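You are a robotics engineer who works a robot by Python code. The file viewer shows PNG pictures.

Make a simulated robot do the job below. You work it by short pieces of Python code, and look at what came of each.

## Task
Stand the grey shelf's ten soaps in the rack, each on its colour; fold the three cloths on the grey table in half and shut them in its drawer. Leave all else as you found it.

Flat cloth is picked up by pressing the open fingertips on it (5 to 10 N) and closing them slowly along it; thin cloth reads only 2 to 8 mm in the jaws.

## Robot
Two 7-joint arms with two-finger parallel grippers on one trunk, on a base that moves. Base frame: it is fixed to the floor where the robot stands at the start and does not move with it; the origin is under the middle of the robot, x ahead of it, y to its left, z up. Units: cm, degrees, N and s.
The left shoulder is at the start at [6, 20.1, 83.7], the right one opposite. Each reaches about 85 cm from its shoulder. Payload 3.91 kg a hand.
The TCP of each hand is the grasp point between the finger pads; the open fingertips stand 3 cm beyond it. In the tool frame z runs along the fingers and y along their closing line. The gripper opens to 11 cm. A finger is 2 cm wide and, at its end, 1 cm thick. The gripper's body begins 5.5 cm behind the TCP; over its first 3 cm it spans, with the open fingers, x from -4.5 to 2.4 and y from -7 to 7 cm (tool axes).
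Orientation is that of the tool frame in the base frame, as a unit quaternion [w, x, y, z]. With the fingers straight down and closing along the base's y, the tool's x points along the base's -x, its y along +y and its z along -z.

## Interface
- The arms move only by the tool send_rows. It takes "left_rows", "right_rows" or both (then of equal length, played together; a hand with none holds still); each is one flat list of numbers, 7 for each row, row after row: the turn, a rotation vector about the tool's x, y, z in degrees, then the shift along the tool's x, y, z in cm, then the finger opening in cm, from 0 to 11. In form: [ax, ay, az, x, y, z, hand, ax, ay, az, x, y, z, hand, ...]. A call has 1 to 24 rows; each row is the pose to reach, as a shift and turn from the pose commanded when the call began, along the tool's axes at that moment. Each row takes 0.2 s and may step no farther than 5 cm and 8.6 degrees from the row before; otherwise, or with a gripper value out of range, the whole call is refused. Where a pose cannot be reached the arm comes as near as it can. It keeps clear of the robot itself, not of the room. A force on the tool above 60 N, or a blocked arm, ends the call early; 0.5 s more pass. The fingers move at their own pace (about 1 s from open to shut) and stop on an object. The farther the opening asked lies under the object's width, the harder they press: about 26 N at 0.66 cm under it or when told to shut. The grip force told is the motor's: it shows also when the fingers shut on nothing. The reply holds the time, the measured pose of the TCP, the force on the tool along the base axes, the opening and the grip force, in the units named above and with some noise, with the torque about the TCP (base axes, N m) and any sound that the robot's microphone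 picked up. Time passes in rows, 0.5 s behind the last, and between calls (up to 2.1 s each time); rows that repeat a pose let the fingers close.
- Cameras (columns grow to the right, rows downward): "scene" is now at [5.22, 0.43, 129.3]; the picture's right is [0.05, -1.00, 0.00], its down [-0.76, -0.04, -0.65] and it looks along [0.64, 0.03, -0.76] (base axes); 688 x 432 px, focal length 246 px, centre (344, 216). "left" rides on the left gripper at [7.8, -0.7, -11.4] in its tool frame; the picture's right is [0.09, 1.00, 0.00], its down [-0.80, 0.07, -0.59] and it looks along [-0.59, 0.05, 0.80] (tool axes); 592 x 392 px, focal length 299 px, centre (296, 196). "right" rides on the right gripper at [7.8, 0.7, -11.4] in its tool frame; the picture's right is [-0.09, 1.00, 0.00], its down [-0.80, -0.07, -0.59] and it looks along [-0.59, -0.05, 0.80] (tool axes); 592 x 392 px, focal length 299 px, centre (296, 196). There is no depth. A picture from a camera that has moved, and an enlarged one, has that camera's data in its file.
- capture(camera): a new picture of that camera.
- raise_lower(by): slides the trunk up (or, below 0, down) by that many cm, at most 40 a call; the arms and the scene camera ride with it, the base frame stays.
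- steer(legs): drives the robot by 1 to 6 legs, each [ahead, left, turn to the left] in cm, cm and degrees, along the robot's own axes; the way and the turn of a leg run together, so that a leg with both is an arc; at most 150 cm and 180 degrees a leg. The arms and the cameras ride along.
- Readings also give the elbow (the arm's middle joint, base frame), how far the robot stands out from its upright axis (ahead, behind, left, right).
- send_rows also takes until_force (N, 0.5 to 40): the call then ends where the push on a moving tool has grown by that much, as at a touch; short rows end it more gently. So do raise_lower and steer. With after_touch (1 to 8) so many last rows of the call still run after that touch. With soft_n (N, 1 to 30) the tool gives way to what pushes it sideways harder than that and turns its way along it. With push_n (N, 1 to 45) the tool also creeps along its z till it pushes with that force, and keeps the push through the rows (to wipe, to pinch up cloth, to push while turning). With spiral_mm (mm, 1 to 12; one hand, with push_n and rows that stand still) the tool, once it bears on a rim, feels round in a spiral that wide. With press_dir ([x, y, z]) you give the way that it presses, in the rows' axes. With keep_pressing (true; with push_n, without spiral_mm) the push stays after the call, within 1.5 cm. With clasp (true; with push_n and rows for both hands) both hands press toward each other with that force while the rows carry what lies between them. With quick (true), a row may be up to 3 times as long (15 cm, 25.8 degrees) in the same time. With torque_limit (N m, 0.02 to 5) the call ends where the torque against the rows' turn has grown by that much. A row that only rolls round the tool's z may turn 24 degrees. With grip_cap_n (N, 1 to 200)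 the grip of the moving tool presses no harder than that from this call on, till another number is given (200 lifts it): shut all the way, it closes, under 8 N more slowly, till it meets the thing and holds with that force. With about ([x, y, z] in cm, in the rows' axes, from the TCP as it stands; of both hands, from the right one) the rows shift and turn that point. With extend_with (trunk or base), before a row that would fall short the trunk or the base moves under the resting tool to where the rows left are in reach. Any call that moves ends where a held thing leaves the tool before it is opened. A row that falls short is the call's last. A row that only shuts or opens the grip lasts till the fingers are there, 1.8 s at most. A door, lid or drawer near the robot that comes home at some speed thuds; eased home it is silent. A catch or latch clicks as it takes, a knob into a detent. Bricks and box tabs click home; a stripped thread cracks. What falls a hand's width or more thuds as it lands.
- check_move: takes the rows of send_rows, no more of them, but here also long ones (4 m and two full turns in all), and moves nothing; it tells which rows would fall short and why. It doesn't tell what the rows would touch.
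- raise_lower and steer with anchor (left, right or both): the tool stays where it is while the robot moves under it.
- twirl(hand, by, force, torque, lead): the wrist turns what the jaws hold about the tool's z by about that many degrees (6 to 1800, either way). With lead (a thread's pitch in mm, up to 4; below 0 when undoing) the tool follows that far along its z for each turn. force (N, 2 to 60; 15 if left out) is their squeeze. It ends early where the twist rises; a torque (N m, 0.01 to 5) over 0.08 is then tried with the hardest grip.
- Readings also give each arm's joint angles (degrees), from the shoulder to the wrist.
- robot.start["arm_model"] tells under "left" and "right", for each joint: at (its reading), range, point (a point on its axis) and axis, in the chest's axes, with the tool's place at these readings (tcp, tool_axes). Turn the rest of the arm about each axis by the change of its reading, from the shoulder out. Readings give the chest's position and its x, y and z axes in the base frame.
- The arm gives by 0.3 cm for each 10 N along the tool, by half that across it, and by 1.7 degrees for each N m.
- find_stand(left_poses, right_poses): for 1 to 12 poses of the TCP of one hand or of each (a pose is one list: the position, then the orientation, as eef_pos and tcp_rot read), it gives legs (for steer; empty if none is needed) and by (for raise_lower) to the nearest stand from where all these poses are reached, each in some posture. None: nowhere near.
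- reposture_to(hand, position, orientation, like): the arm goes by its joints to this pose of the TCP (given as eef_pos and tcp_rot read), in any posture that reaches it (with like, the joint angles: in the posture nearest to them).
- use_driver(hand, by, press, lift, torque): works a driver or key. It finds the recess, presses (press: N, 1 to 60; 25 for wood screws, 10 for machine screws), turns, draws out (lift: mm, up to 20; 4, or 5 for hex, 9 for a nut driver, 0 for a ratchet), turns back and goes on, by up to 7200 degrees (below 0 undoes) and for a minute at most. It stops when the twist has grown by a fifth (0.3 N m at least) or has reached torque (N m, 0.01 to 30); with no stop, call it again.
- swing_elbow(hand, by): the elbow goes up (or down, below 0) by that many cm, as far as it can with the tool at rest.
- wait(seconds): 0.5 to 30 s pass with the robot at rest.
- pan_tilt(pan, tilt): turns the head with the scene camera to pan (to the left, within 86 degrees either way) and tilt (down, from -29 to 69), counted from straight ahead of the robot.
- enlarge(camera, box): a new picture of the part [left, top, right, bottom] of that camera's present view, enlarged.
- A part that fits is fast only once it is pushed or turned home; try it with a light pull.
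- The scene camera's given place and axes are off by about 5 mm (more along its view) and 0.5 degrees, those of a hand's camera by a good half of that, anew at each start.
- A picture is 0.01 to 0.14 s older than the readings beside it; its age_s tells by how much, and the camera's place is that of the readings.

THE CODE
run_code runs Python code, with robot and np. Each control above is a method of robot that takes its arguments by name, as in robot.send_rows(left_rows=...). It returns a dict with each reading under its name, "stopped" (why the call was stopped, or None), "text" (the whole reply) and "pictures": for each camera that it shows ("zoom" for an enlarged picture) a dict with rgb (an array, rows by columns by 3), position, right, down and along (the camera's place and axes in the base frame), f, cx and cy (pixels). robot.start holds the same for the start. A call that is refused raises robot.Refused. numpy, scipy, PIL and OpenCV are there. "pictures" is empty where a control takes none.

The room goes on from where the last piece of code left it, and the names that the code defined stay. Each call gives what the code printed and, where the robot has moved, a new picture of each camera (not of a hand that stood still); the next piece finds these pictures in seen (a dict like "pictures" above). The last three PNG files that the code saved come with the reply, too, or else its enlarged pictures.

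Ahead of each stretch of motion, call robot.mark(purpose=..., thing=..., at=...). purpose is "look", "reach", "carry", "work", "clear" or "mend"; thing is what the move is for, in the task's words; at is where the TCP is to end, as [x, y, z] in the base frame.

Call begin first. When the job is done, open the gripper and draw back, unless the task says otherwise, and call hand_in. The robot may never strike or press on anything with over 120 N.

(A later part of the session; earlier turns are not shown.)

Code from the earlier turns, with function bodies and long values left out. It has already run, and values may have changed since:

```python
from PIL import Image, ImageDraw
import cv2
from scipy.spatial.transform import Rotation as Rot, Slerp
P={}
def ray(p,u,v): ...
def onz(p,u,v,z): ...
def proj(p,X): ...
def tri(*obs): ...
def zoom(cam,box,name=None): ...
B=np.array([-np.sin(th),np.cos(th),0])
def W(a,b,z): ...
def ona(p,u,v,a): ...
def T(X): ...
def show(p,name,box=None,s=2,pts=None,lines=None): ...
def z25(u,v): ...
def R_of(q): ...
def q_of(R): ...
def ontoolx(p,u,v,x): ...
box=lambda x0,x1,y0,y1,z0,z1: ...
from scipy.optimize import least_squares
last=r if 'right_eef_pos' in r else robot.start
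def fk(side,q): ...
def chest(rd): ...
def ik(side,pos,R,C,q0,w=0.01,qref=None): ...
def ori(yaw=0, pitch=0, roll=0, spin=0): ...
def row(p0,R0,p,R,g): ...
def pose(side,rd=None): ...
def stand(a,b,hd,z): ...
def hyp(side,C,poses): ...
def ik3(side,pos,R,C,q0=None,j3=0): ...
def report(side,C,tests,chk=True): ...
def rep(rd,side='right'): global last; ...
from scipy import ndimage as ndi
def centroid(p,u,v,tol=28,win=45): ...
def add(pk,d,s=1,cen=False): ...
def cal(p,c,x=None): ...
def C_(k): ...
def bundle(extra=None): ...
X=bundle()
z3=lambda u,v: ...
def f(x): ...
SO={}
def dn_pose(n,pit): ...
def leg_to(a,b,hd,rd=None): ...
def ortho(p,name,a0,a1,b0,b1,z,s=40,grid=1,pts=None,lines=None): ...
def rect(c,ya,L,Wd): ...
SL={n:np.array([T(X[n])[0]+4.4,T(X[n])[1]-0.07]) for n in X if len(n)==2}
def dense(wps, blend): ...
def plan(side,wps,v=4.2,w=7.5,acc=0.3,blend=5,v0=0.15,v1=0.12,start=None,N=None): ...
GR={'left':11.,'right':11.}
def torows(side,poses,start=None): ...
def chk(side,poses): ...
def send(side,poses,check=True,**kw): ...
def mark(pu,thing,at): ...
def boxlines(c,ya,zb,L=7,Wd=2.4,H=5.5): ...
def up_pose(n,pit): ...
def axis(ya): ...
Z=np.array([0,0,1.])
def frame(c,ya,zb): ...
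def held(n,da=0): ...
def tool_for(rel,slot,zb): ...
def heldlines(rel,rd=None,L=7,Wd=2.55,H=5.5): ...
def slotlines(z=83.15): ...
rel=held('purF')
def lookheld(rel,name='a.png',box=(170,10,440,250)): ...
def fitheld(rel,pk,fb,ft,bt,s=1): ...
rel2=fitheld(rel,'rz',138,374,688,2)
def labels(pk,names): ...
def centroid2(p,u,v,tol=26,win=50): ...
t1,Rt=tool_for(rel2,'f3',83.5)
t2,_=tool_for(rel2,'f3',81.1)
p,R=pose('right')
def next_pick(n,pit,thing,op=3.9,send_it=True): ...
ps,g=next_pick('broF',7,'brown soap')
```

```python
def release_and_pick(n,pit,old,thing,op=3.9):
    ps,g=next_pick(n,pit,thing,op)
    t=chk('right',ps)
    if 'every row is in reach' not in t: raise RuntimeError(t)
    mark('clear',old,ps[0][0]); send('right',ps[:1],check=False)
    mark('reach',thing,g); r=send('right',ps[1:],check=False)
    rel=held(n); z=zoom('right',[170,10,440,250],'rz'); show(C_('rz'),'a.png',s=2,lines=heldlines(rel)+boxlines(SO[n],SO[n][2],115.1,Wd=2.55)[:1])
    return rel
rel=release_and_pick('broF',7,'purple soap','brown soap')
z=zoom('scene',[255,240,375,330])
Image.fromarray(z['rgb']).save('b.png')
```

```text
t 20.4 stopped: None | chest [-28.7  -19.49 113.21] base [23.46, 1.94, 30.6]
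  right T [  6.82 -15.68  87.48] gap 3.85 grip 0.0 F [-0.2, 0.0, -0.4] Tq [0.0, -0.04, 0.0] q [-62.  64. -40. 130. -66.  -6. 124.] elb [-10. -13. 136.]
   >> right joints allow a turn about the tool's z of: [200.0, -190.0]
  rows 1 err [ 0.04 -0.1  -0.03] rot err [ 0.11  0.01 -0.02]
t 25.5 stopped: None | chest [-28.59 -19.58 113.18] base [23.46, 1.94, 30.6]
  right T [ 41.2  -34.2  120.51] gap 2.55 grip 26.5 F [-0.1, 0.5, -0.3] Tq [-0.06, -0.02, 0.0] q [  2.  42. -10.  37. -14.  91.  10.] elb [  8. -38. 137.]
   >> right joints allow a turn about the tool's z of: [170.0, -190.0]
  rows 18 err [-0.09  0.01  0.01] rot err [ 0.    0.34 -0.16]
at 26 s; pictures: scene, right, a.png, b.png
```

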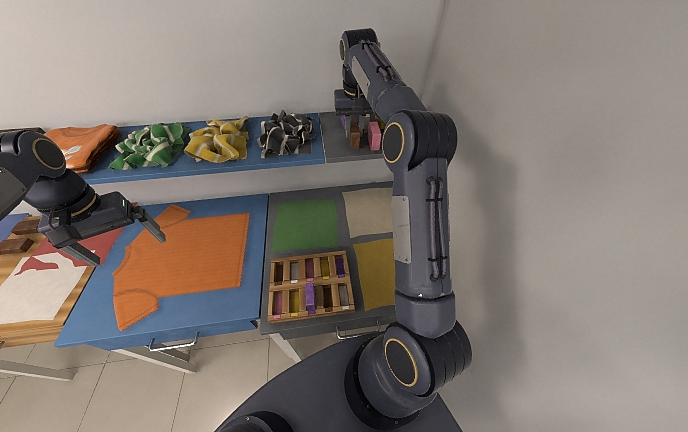

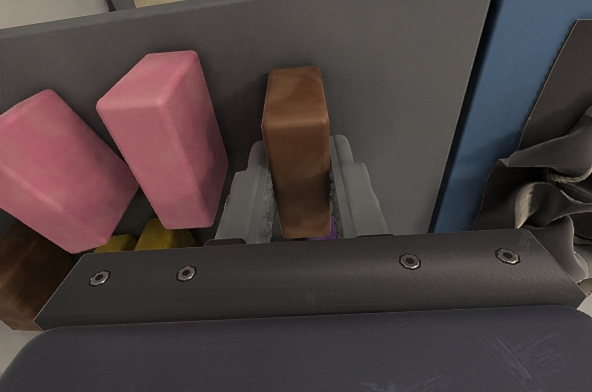

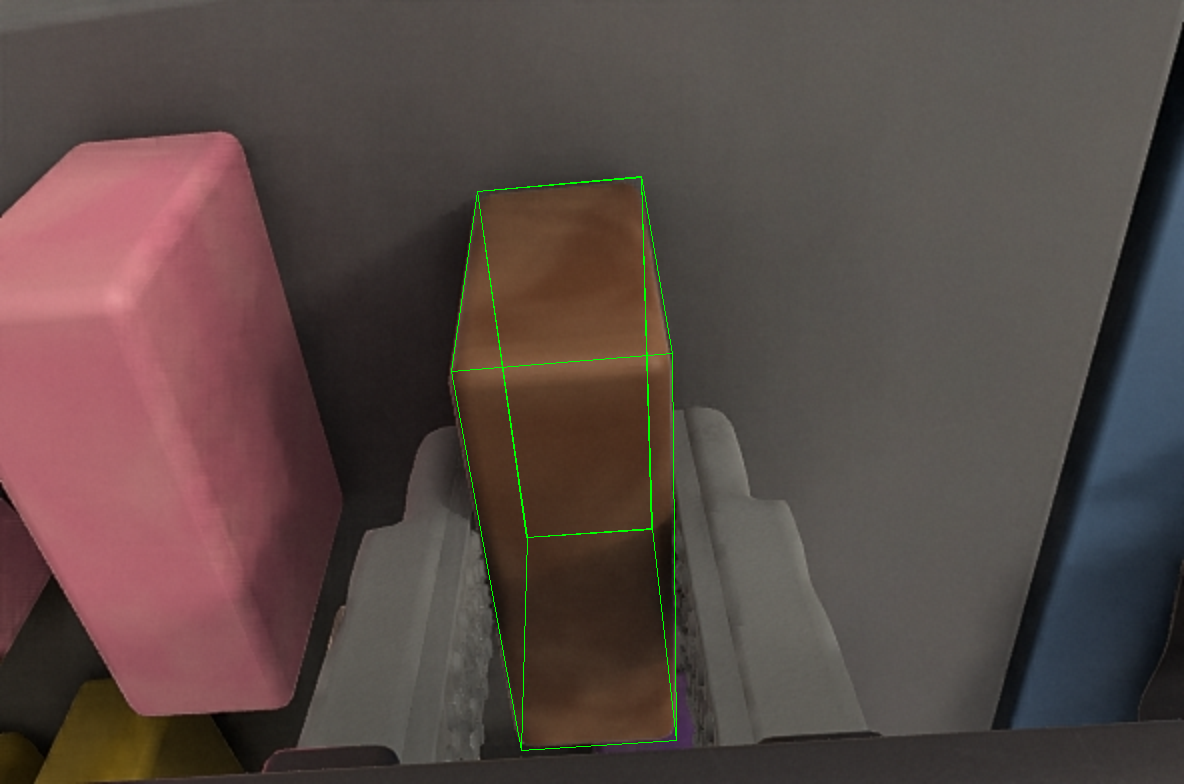

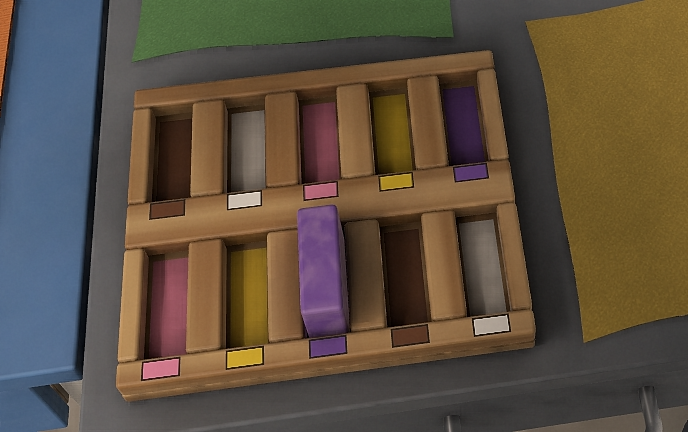

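```python
def carry(n,slot,rel,thing,zb=84.4):
    t,Rt=tool_for(rel,slot,zb)
    p,R=pose('right'); d=axis(SO[n][2]); mid=p-(T(p)[0]-25)*d+1.0*Z+2*B
    ps=plan('right',[(p+2.0*Z-0.5*d,R,0),(mid,Rt,0),(t+10*Z,Rt,0),(t,Rt,0)],blend=[1.5,8,7],v=4.4)
    mark('carry',thing,t); r=send('right',ps)
    P['rh']=robot.capture(camera='right')['pictures']['right']
    print(labels('rh',[k for k in SL if k[0]==slot[0]]))
    lookheld(rel)
carry('broF','f4',rel,'brown soap')
```

```text
t 29.8 stopped: None | chest [-28.66 -19.54 113.18] base [23.46, 1.94, 30.6]
  right T [  7.13 -20.75  89.62] gap 2.55 grip 26.1 F [0.3, 0.1, -1.4] Tq [-0.01, 0.03, 0.01] q [-34.  44. -23. 132. -51.  10.  88.] elb [  1. -26. 140.]
   >> right joints allow a turn about the tool's z of: [200.0, -280.0]
  rows 16 err [ 0.29  0.12 -0.19] rot err [ 0.12 -0.11  0.27]
{'f2': array([-0.09, -0.06, -0.  ]), 'f3': array([-0.12, -0.11,  0.  ]), 'f4': array([-0.11, -0.17,  0.02]), 'f5': array([-0.1 , -0.24, -0.01])}
at 30 s; pictures: scene, right, a.png
```

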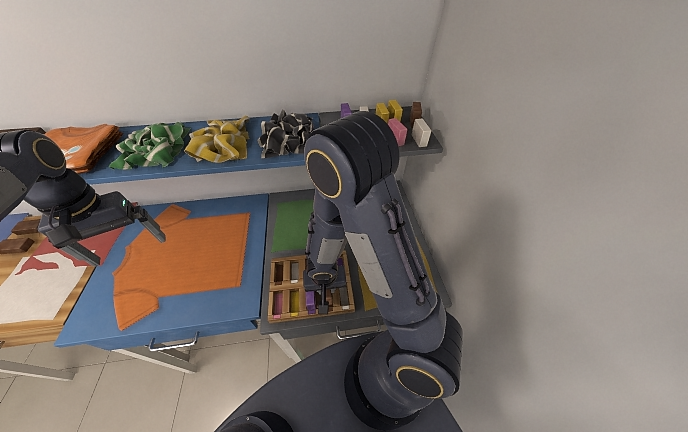

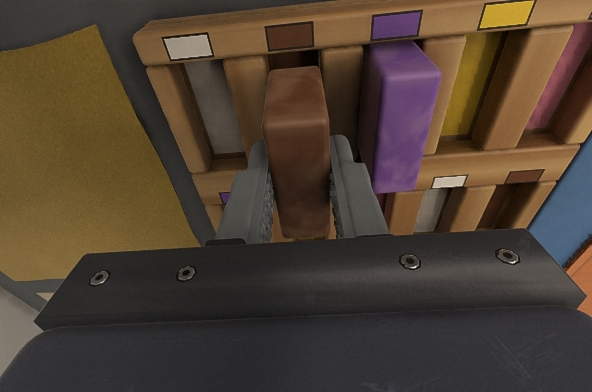

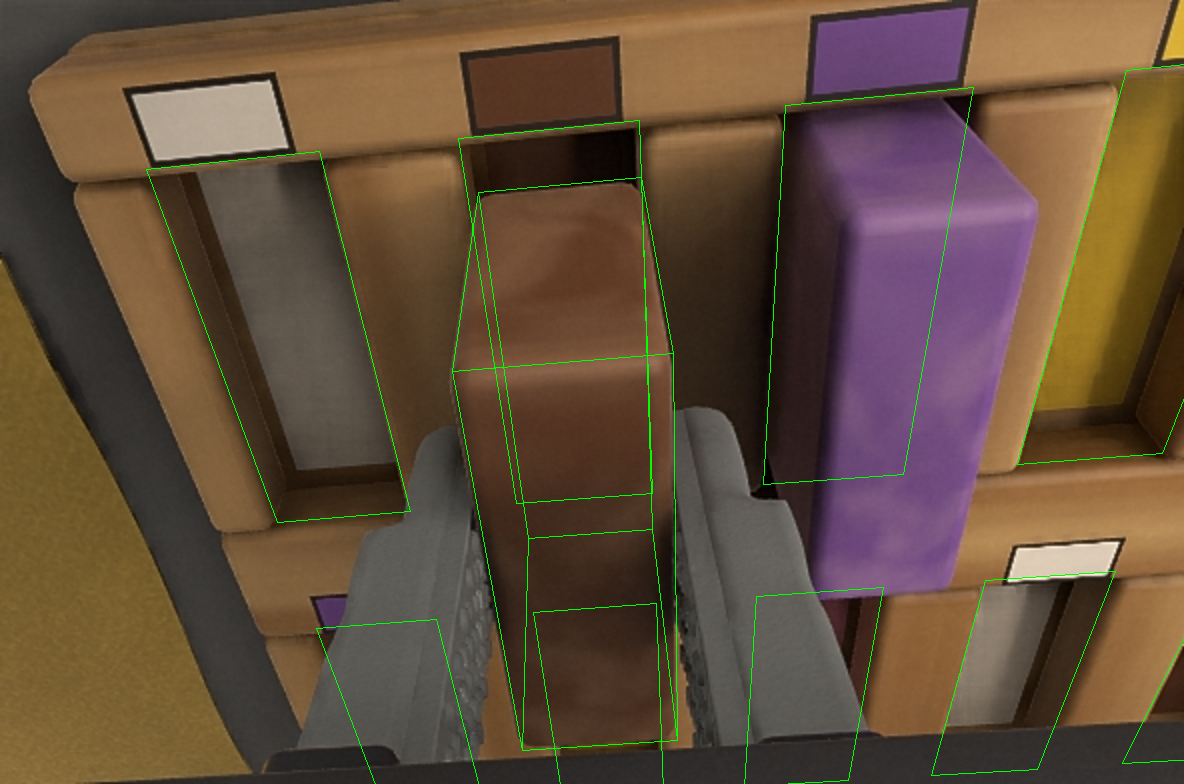

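```python
for n in SL: SL[n]=SL[n]+[0.05,0]
def insert(slot,rel,thing):
    t1,Rt=tool_for(rel,slot,83.7); t2,_=tool_for(rel,slot,81.25)
    ps=[(t1,Rt,0)]+[(t1+(t2-t1)*k/5,Rt,0) for k in range(1,6)]
    mark('carry',thing,t2)
    r=send('right',ps,until_force=4)
    p,R=pose('right'); b=T(p+R@rel[0]); print('bottom',b,SL[slot])
    z=zoom('right',[170,10,440,250],'rz'); show(C_('rz'),'b.png',s=1.5,lines=heldlines(rel)+slotlines())
    return b[2]<81.85
ok=insert('f4',rel,'brown soap')
if ok: rel=release_and_pick('whiF',7,'brown soap','white soap')
```

```text
t 31.8 stopped: stopped in row 6 (right hand): the force on the tool changed by as much as was asked; the commanded pose now lies on the row's line, as far along as the tool got | chest [-28.66 -19.51 113.17] base [23.46, 1.94, 30.6]
  right T [  6.9  -20.85  86.88] gap 2.55 grip 26.3 F [0.2, 0.2, -1.3] Tq [-0.02, 0.03, 0.01] q [-38.  52. -28. 132. -51.   2.  90.] elb [  1. -22. 138.]
   >> right joints allow a turn about the tool's z of: [290.0, -360.0]
   >> stopped in row 6 (right hand): the force on the tool changed by as much as was asked; the commanded pose now lies on the row's line, as far along as the tool got
  rows 6 err [0.01 0.02 0.22] rot err [ 0.09 -0.12 -0.31]
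bottom [  7.19 -20.87  81.47] [  7.17 -20.87]
t 32.6 stopped: None | chest [-28.67 -19.52 113.18] base [23.46, 1.94, 30.6]
  right T [  6.86 -20.87  86.84] gap 3.85 grip 0.2 F [0.0, 0.3, -0.2] Tq [-0.05, -0.01, 0.0] q [-38.  52. -28. 132. -51.   2.  90.] elb [  1. -22. 138.]
   >> right joints allow a turn about the tool's z of: [290.0, -360.0]
  rows 1 err [-0.04 -0.01 -0.04] rot err [ 0.1   0.12 -0.01]
t 38.3 stopped: None | chest [-28.59 -19.64 113.18] base [23.46, 1.94, 30.6]
  right T [ 39.18 -54.55 120.45] gap 2.55 grip 25.6 F [0.1, 0.3, -1.1] Tq [-0.04, 0.01, 0.01] q [ 20.  37. -22.  33.   0.  92. -20.] elb [  7. -45. 136.]
   >> right joints allow a turn about the tool's z of: [200.0, -160.0]
  rows 19 err [-0.13 -0.31 -0.05] rot err [-0.32 -0.19  0.22]
at 38 s; pictures: scene, right, b.png, a.png
```

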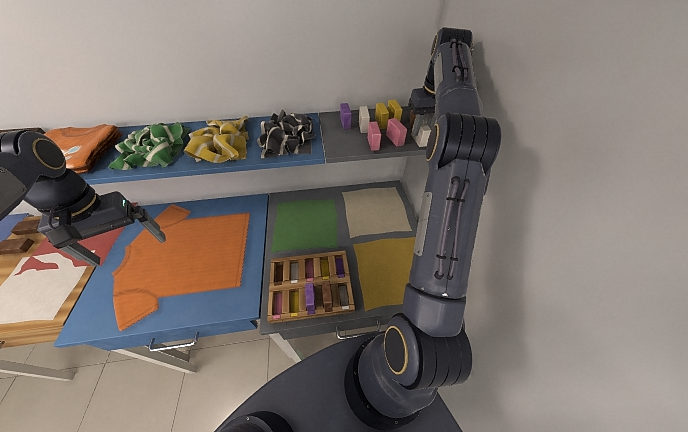

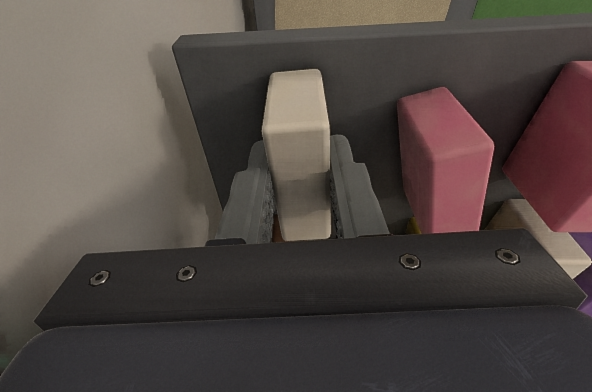

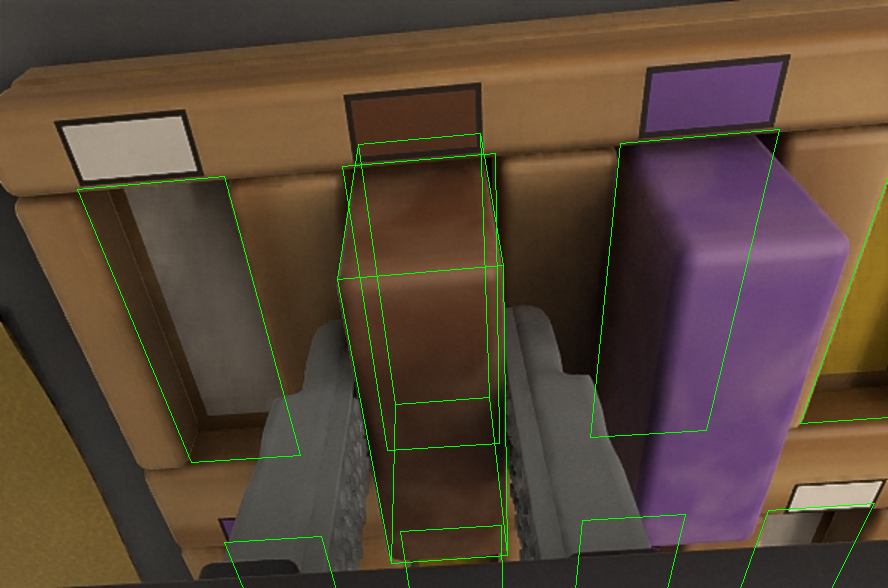

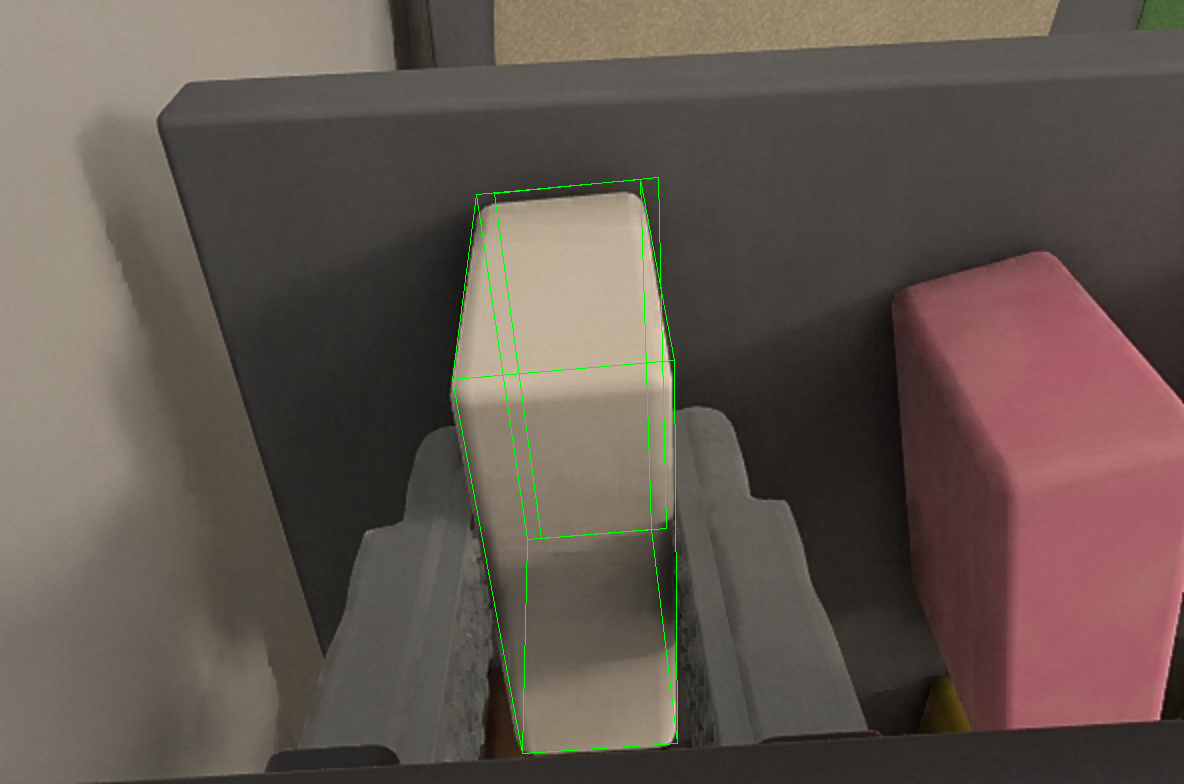

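```python
rel=fitheld(rel,'rz',199,384,748,2)
RC={}
def startpose(side):
    p,R=pose(side)
    return p,RC.get(side,R)
def torows(side,poses,start=None):
    p0,R0=start or startpose(side); out=[]
    for p,R,g in poses: out+=row(p0,R0,p,R,np.clip(g,0,11))
    return [float(x) for x in out]
def blendR(Ra,Rb,k): return Ra@Rot.from_rotvec(k*Rot.from_matrix(Ra.T@Rb).as_rotvec()).as_matrix()
def after(side,poses,rd,kw):
    GR[side]=poses[-1][2]
    p,R=pose(side); e=np.degrees(Rot.from_matrix(poses[-1][1].T@R).as_rotvec())
    if np.linalg.norm(e)<1.0 and 'soft_n' not in kw: RC[side]=blendR(poses[-1][1],R,0.25 if side in RC else 0.6)
    else: RC.pop(side,None)
    print('  ',side,'rows',len(poses),'err',T(p)-T(poses[-1][0]),'rot err',e)
def send(side,poses,check=True,**kw):
    assert len(poses)<=24,len(poses)
    if check:
        t=chk(side,poses)
        if 'every row is in reach' not in t: raise RuntimeError(t)
    rd=robot.send_rows(**{side+'_rows':torows(side,poses)},**kw)
    rep(rd,side); after(side,poses,rd,kw)
    return rd
def rep(rd,side='right'):
    global last
    last=rd
    sides=['left','right'] if side=='both' else [side]
    print('t',rd['time'],'stopped:',rd['stopped'],'| chest',T(rd['chest position']))
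    for s in sides:
        p,R=pose(s,rd)
        print(' ',s,'T',T(p),'gap',rd[s+'_finger_gap'],'grip',rd[s+'_grasp_force'],'F',rd[s+'_wrist_force'],'Tq',rd[s+'_torque'],'q',np.round(rd[s+'_joint angles']),'elb',T(rd[s+'_elbow']).round())
    known=('time','left_','right_','trunk travel','robot x','stands out','chest','head pan','right joints allow','left joints allow','stopped in row')
    for l in rd['text'].split('\n'):
        if l and not l.startswith(known): print('   >>',l)
    return rd
carry('whiF','f5',rel,'white soap')
```

```text
slip along, up, pitch [0.11 0.03 0.4 ] [ 0.   -0.    0.    0.02]
t 42.9 stopped: None | chest [-28.66 -19.55 113.22]
  right T [  6.64 -26.13  89.73] gap 2.55 grip 26.3 F [-0.2, 0.0, -1.3] Tq [0.0, -0.03, 0.01] q [-37.  44. -37. 139. -73.  -1. 102.] elb [ -1. -26. 141.]
   right rows 17 err [ 0.01 -0.06  0.01] rot err [ 0.08 -0.03  0.01]
{'f3': array([-0.12, -0.02,  0.  ]), 'f4': array([-0.12, -0.02,  0.02]), 'f5': array([-0.1 , -0.17, -0.01])}
at 43 s; pictures: scene, right, a.png
```

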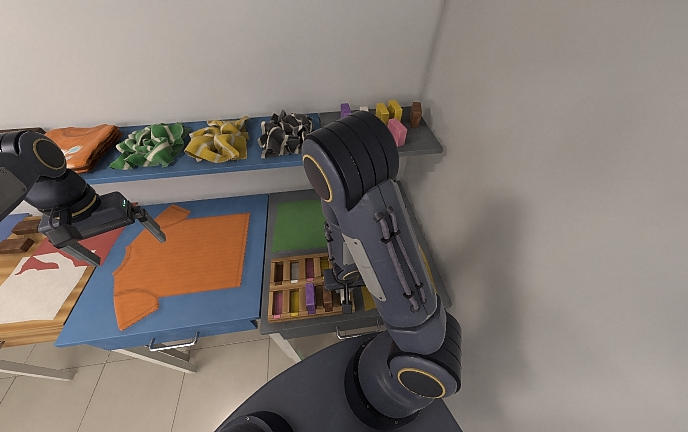

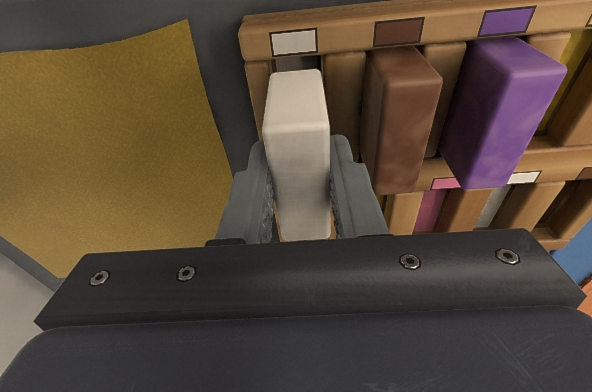

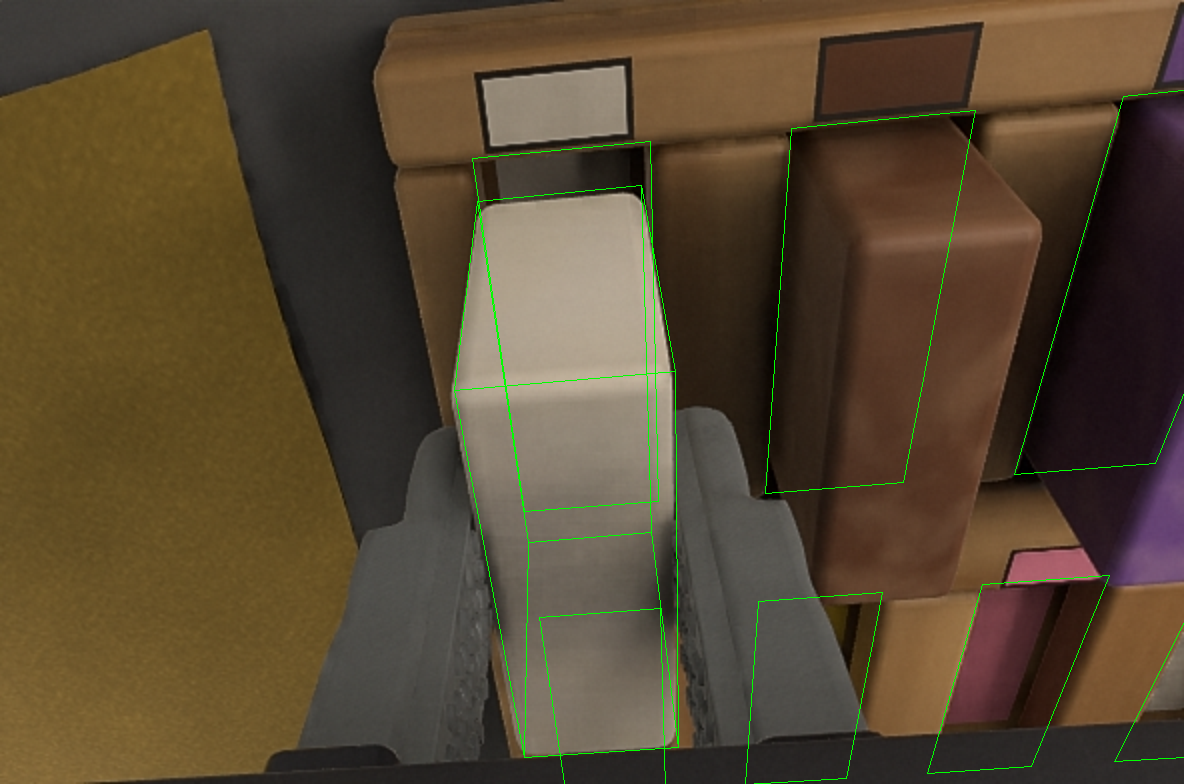

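```python
ok=insert('f5',rel,'white soap')
if ok: rel=release_and_pick('pin3',7,'white soap','pink soap')
```

```text
t 45.0 stopped: stopped in row 6 (right hand): the force on the tool changed by as much as was asked; the commanded pose now lies on the row's line, as far along as the tool got | chest [-28.67 -19.52 113.21]
  right T [  6.57 -26.    86.83] gap 2.55 grip 25.8 F [0.4, 0.1, -1.2] Tq [0.0, 0.0, 0.01] q [-44.  58. -46. 138. -63. -16.  97.] elb [ -1. -18. 137.]
   right rows 6 err [-0.06  0.07  0.26] rot err [ 0.2  -0.02  0.01]
bottom [  7.02 -26.01  81.51] [  7.08 -26.06]
t 45.7 stopped: None | chest [-28.68 -19.52 113.22]
  right T [  6.53 -26.01  86.8 ] gap 3.85 grip 0.1 F [-0.1, 0.4, 0.0] Tq [-0.04, -0.02, 0.0] q [-44.  58. -46. 138. -62. -16.  97.] elb [ -1. -18. 137.]
   right rows 1 err [-0.04 -0.01 -0.03] rot err [0. 0. 0.]
t 50.7 stopped: None | chest [-28.59 -19.6  113.22]
  right T [ 39.73 -39.87 120.55] gap 2.55 grip 26.0 F [0.2, 0.1, -1.1] Tq [-0.01, 0.02, 0.01] q [  9.  36.  -6.  44. -17.  89.   7.] elb [  6. -42. 138.]
   right rows 17 err [0.03 0.03 0.05] rot err [0.12 0.11 0.07]
at 51 s; pictures: scene, right, b.png, a.png
```

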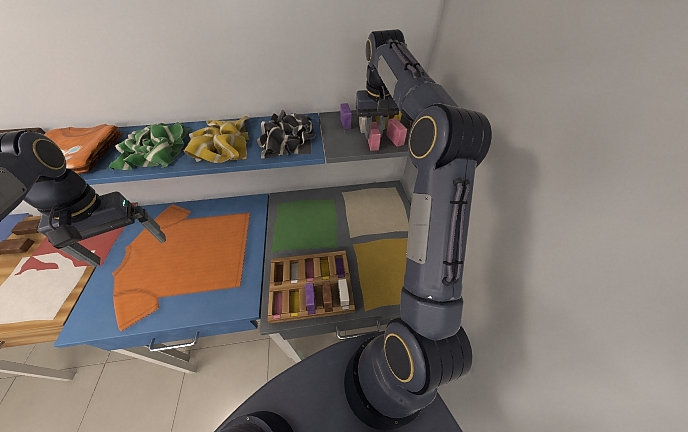

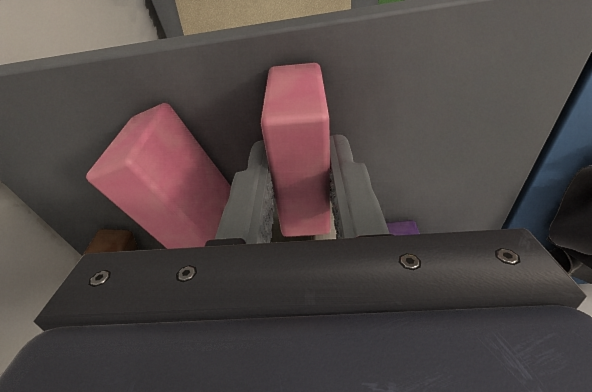

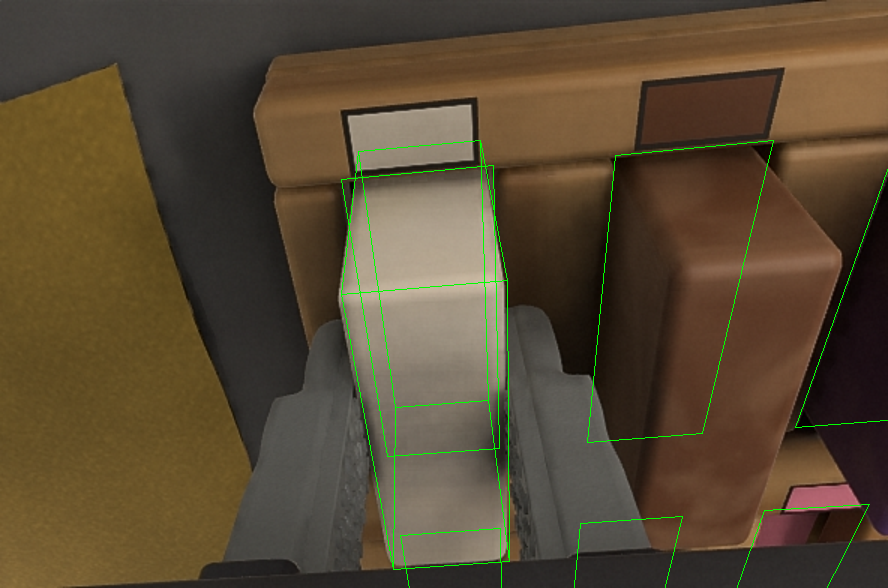

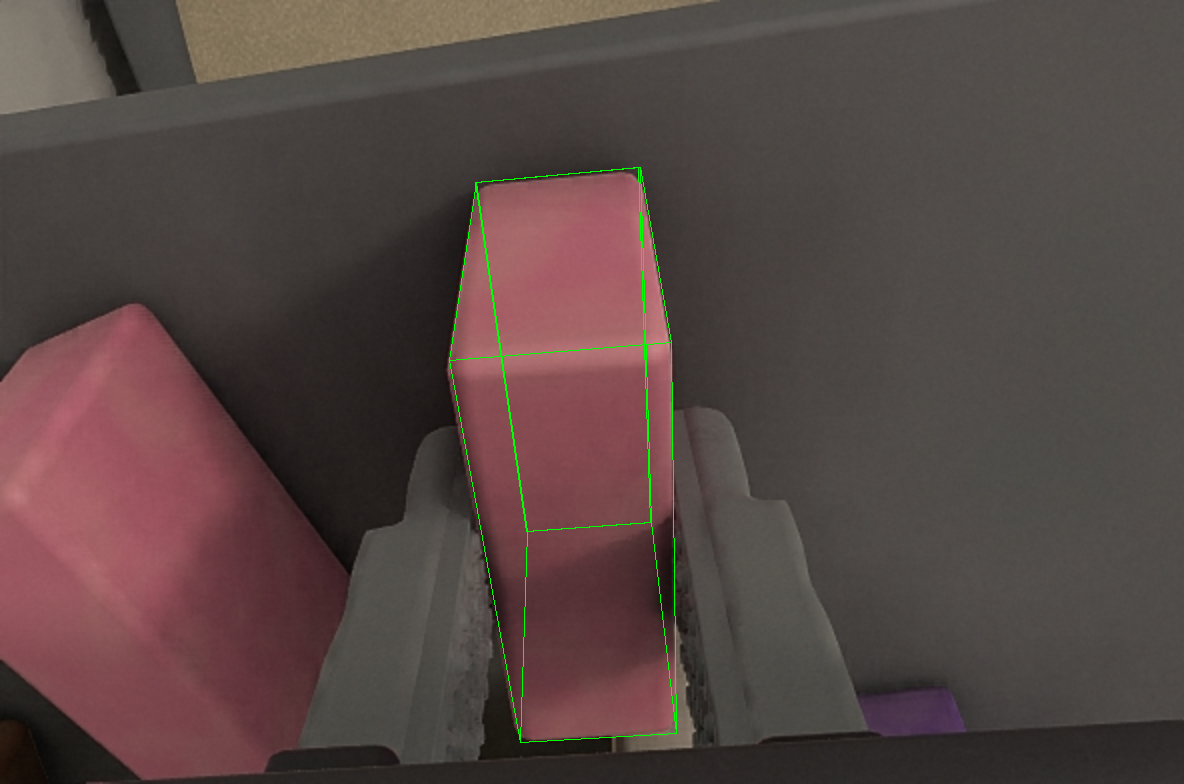

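```python
carry('pin3','f1',rel,'pink soap')
```

```text
t 55.4 stopped: None | chest [-28.66 -19.49 113.21]
  right T [ 7.21 -5.29 89.87] gap 2.55 grip 26.0 F [-0.1, 0.1, -1.4] Tq [-0.03, -0.01, 0.0] q [-36.  55.  -3. 109. -42.  30.  92.] elb [  2. -21. 137.]
   right rows 18 err [-0.03 -0.06  0.02] rot err [ 0.01 -0.01 -0.3 ]
{'f1': array([-0.07, -0.18, -0.01]), 'f2': array([-0.07, -0.25, -0.  ]), 'f3': array([-0.09, -0.26,  0.  ])}
at 55 s; pictures: scene, right, a.png
```

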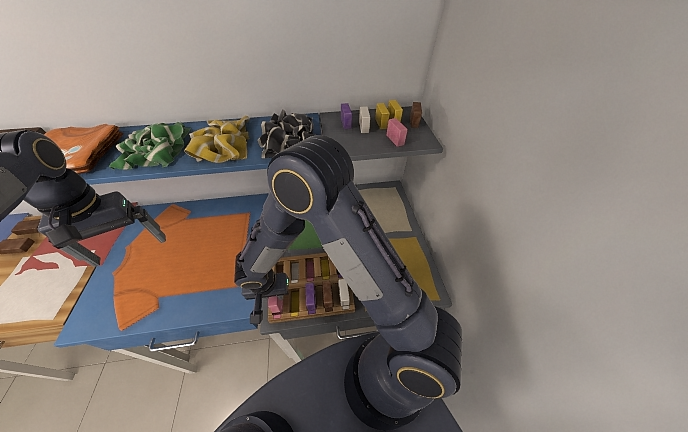

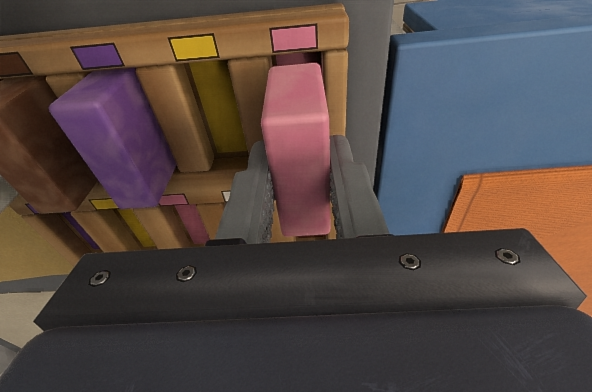

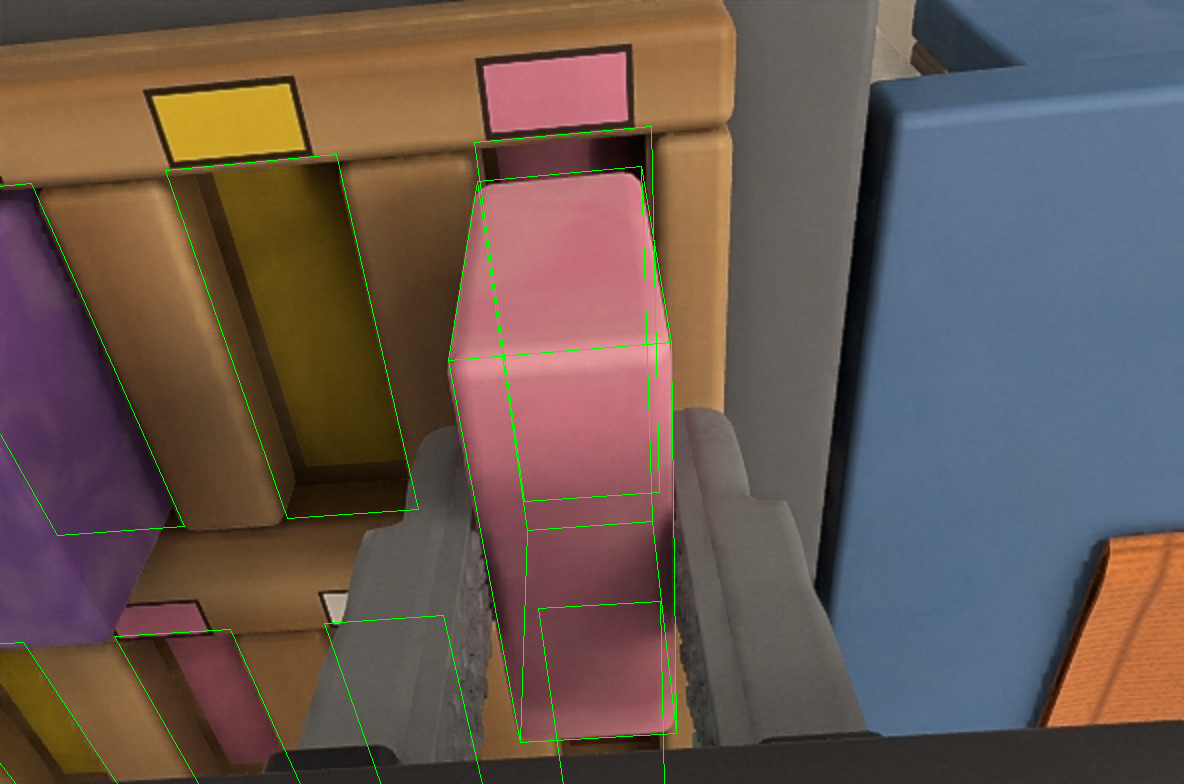

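```python
SL['f1']=SL['f1']+[0.05,-0.02]
ok=insert('f1',rel,'pink soap')
if ok: rel=release_and_pick('pin4',7,'pink soap','second pink soap')
```

```text
t 57.5 stopped: stopped in row 6 (right hand): the force on the tool changed by as much as was asked; the commanded pose now lies on the row's line, as far along as the tool got | chest [-28.66 -19.49 113.2 ]
  right T [ 7.36 -5.19 86.89] gap 2.55 grip 26.0 F [0.1, 0.3, -1.5] Tq [-0.03, 0.0, 0.0] q [-36.  60.  -5. 108. -44.  26.  94.] elb [  2. -19. 135.]
   right rows 6 err [0.07 0.06 0.19] rot err [ 0.01 -0.01 -0.3 ]
bottom [ 7.51 -5.2  81.44] [ 7.44 -5.26]
t 58.3 stopped: None | chest [-28.66 -19.49 113.21]
  right T [ 7.35 -5.18 86.87] gap 3.85 grip 0.0 F [0.0, 0.4, -0.4] Tq [-0.05, -0.02, -0.01] q [-36.  60.  -5. 108. -44.  26.  94.] elb [  2. -19. 135.]
   right rows 1 err [-0.01  0.01 -0.02] rot err [0. 0. 0.]
t 64.0 stopped: None | chest [-28.59 -19.62 113.2 ]
  right T [ 40.67 -47.28 120.45] gap 2.55 grip 26.1 F [0.6, 0.0, -0.4] Tq [-0.02, 0.04, 0.0] q [ 16.  38. -11.  34.  -9.  92. -21.] elb [  7. -44. 136.]
   right rows 21 err [-0.1  -0.18 -0.05] rot err [ 0.01 -0.04  0.11]
at 64 s; pictures: scene, right, b.png, a.png
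```

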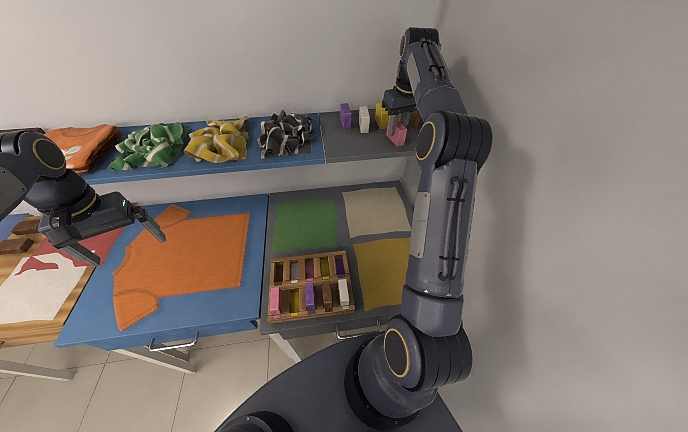

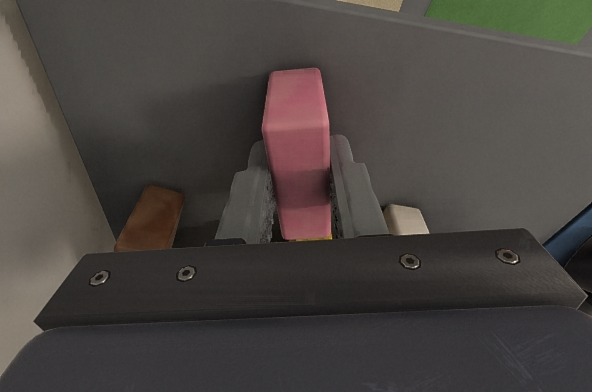

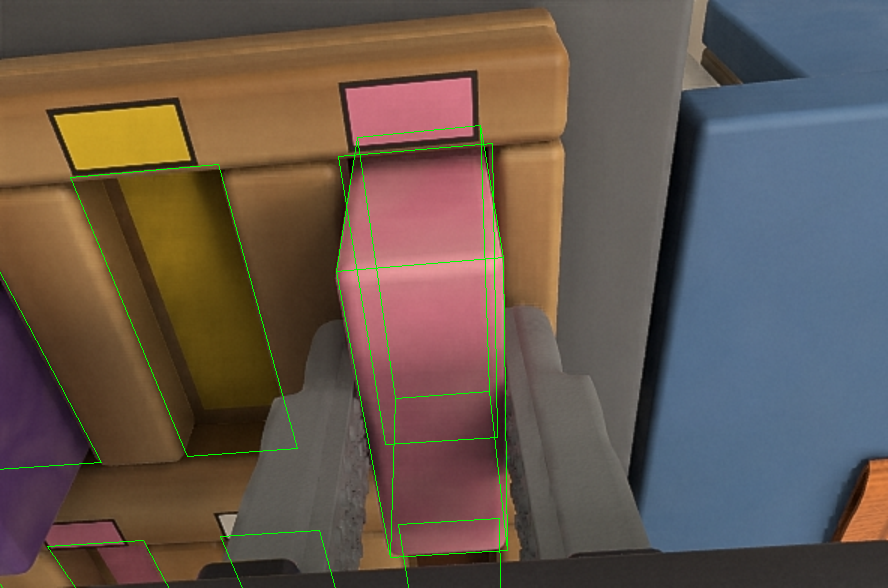

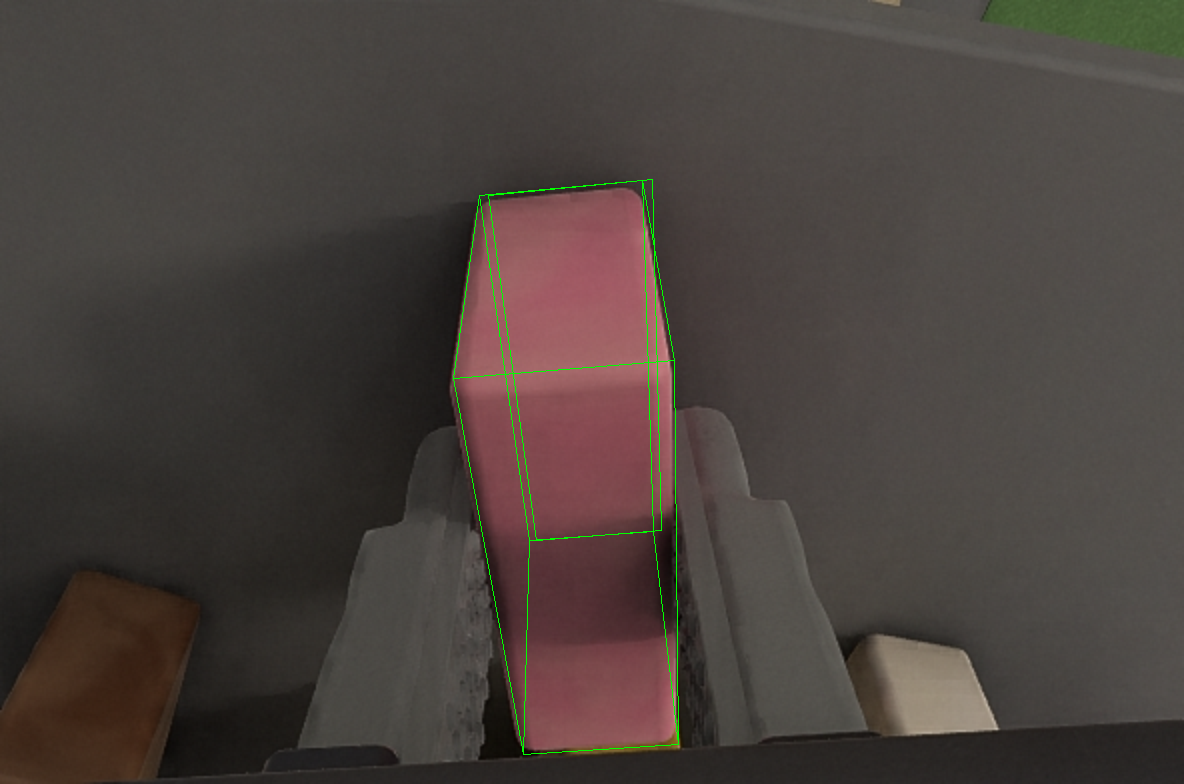

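```python
rel=fitheld(rel,'rz',195,378,748,2)
carry('pin4','b3',rel,'second pink soap')
```

```text
slip along, up, pitch [0.01 0.08 0.32] [ 0.   -0.    0.    0.02]
t 68.4 stopped: None | chest [-28.63 -19.53 113.21]
  right T [ 17.6  -15.78  89.69] gap 2.55 grip 25.8 F [0.0, -0.1, -1.4] Tq [0.02, -0.01, 0.01] q [-20.  48. -11. 109. -38.  26.  67.] elb [  6. -28. 137.]
   right rows 17 err [0.07 0.04 0.03] rot err [-0.06  0.09 -0.07]
{'b1': array([-0.08, -0.03, -0.  ]), 'b2': array([-0.11, -0.11,  0.  ]), 'b3': array([-0.11, -0.16,  0.01]), 'b4': array([-0.12, -0.22,  0.01]), 'b5': array([-0.13, -0.25,  0.01])}
at 68 s; pictures: scene, right, a.png
```

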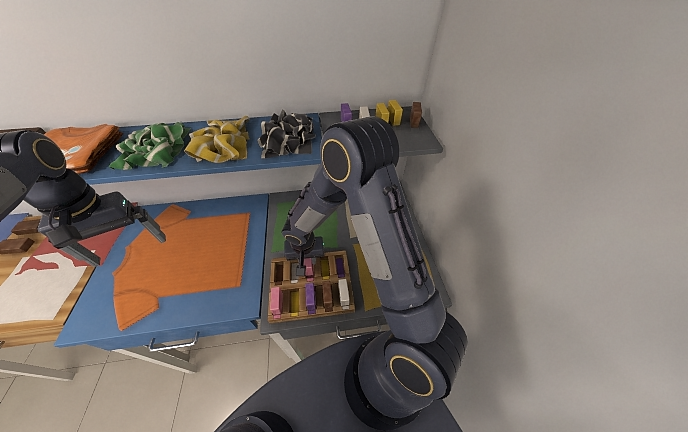

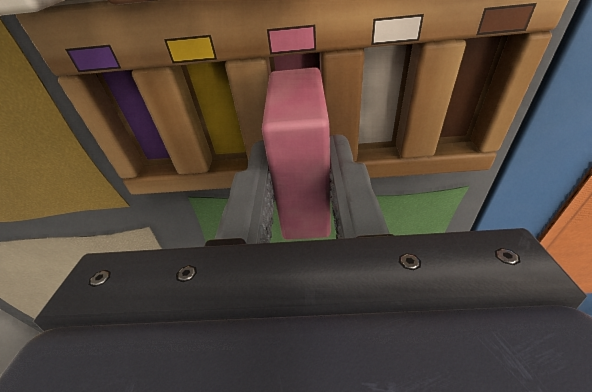

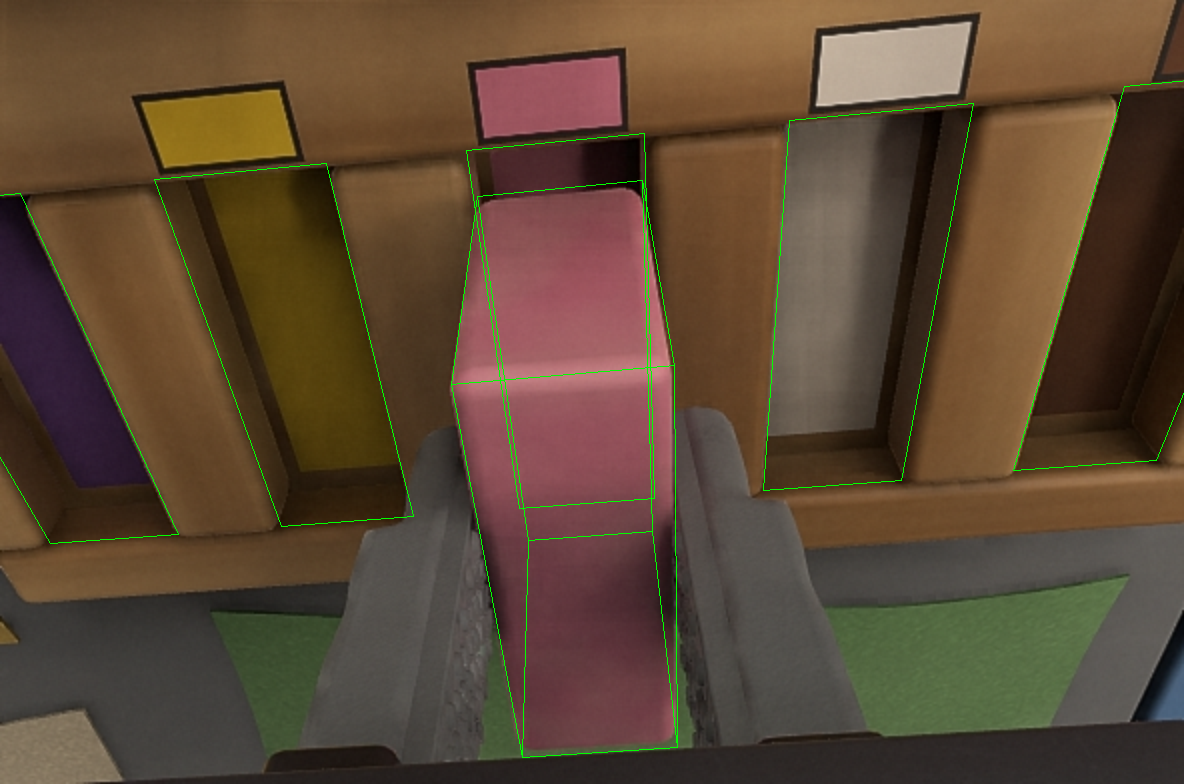

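```python
ok=insert('b3',rel,'second pink soap')
C=chest(last)
for n in ('whiB','purB','yel3','yel4','broB'):
    out=[]
    for pit in (20,23,26,29,32,35):
        g,Rg=up_pose(n,pit); d=axis(SO[n][2])
        q,e,_=ik3('right',g,Rg,C,j3=-10); q2,e2,_=ik3('right',g+1.3*Z-0.6*d,Rg,C,j3=-10)
        out.append((pit,int(q[3]),int(q2[3])))
    print(n,out)
```

```text
t 70.5 stopped: stopped in row 6 (right hand): the force on the tool changed by as much as was asked; the commanded pose now lies on the row's line, as far along as the tool got | chest [-28.63 -19.52 113.21]
  right T [ 17.55 -15.77  86.87] gap 2.55 grip 26.0 F [0.0, 0.5, -1.0] Tq [-0.07, -0.01, -0.01] q [-20.  53. -13. 109. -39.  21.  69.] elb [  7. -26. 136.]
   right rows 6 err [0.02 0.05 0.36] rot err [-0.07  0.1  -0.18]
bottom [ 17.87 -15.77  81.61] [ 17.86 -15.83]
whiB [(20, 18, 18), (23, 28, 28), (26, 35, 35), (29, 41, 41), (32, 46, 46), (35, 51, 51)]
purB [(20, 2, 2), (23, 2, 2), (26, 10, 11), (29, 23, 24), (32, 32, 32), (35, 38, 38)]
yel3 [(20, 2, 2), (23, 6, 6), (26, 22, 22), (29, 31, 31), (32, 37, 37), (35, 43, 43)]
yel4 [(20, 2, 2), (23, 2, 2), (26, 2, 2), (29, 6, 6), (32, 22, 22), (35, 30, 30)]
broB [(20, 2, 2), (23, 2, 2), (26, 2, 3), (29, 21, 21), (32, 30, 30), (35, 37, 37)]
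at 70 s; pictures: scene, right, b.png
```

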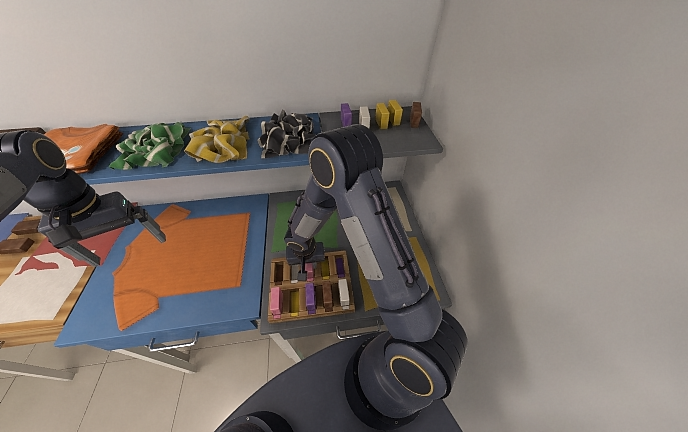

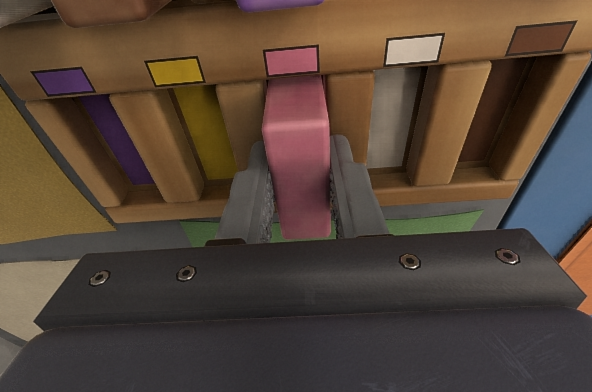

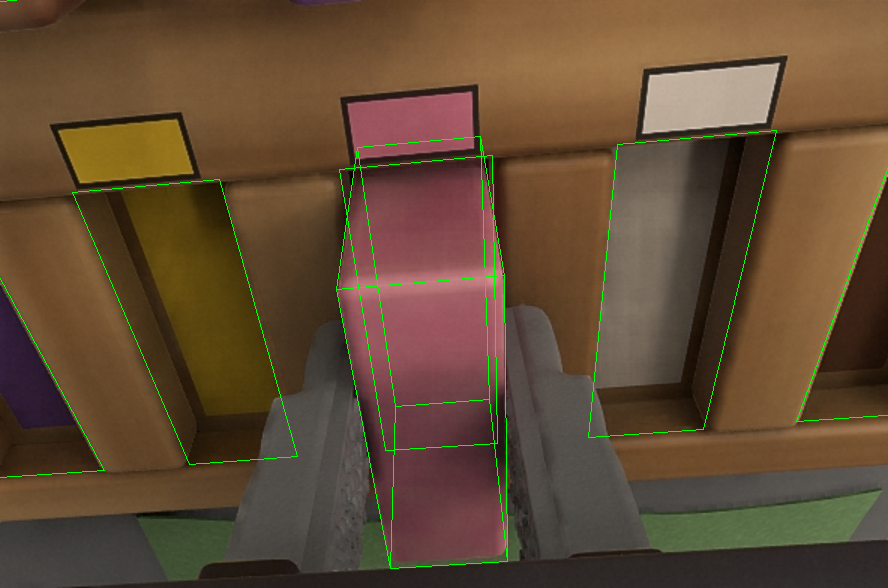

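```python
rel=release_and_pick('whiB',23,'second pink soap','second white soap')
```

```text
t 71.1 stopped: None | chest [-28.63 -19.52 113.21]
  right T [ 17.5  -15.79  86.91] gap 3.85 grip 0.0 F [-0.1, 0.5, -0.5] Tq [-0.07, -0.03, -0.01] q [-20.  53. -13. 109. -39.  21.  69.] elb [  7. -26. 136.]
   right rows 1 err [-0.04 -0.02  0.04] rot err [0. 0. 0.]
t 76.4 stopped: None | chest [-28.58 -19.59 113.21]
  right T [ 48.78 -38.85 120.44] gap 2.55 grip 26.0 F [0.4, 0.4, -0.4] Tq [-0.06, 0.0, -0.01] q [  8.  45. -12.  31. -14.  76.   7.] elb [ 10. -39. 134.]
   right rows 19 err [-0.13 -0.1  -0.06] rot err [-0.1   0.01  0.18]
at 76 s; pictures: scene, right, a.png
```

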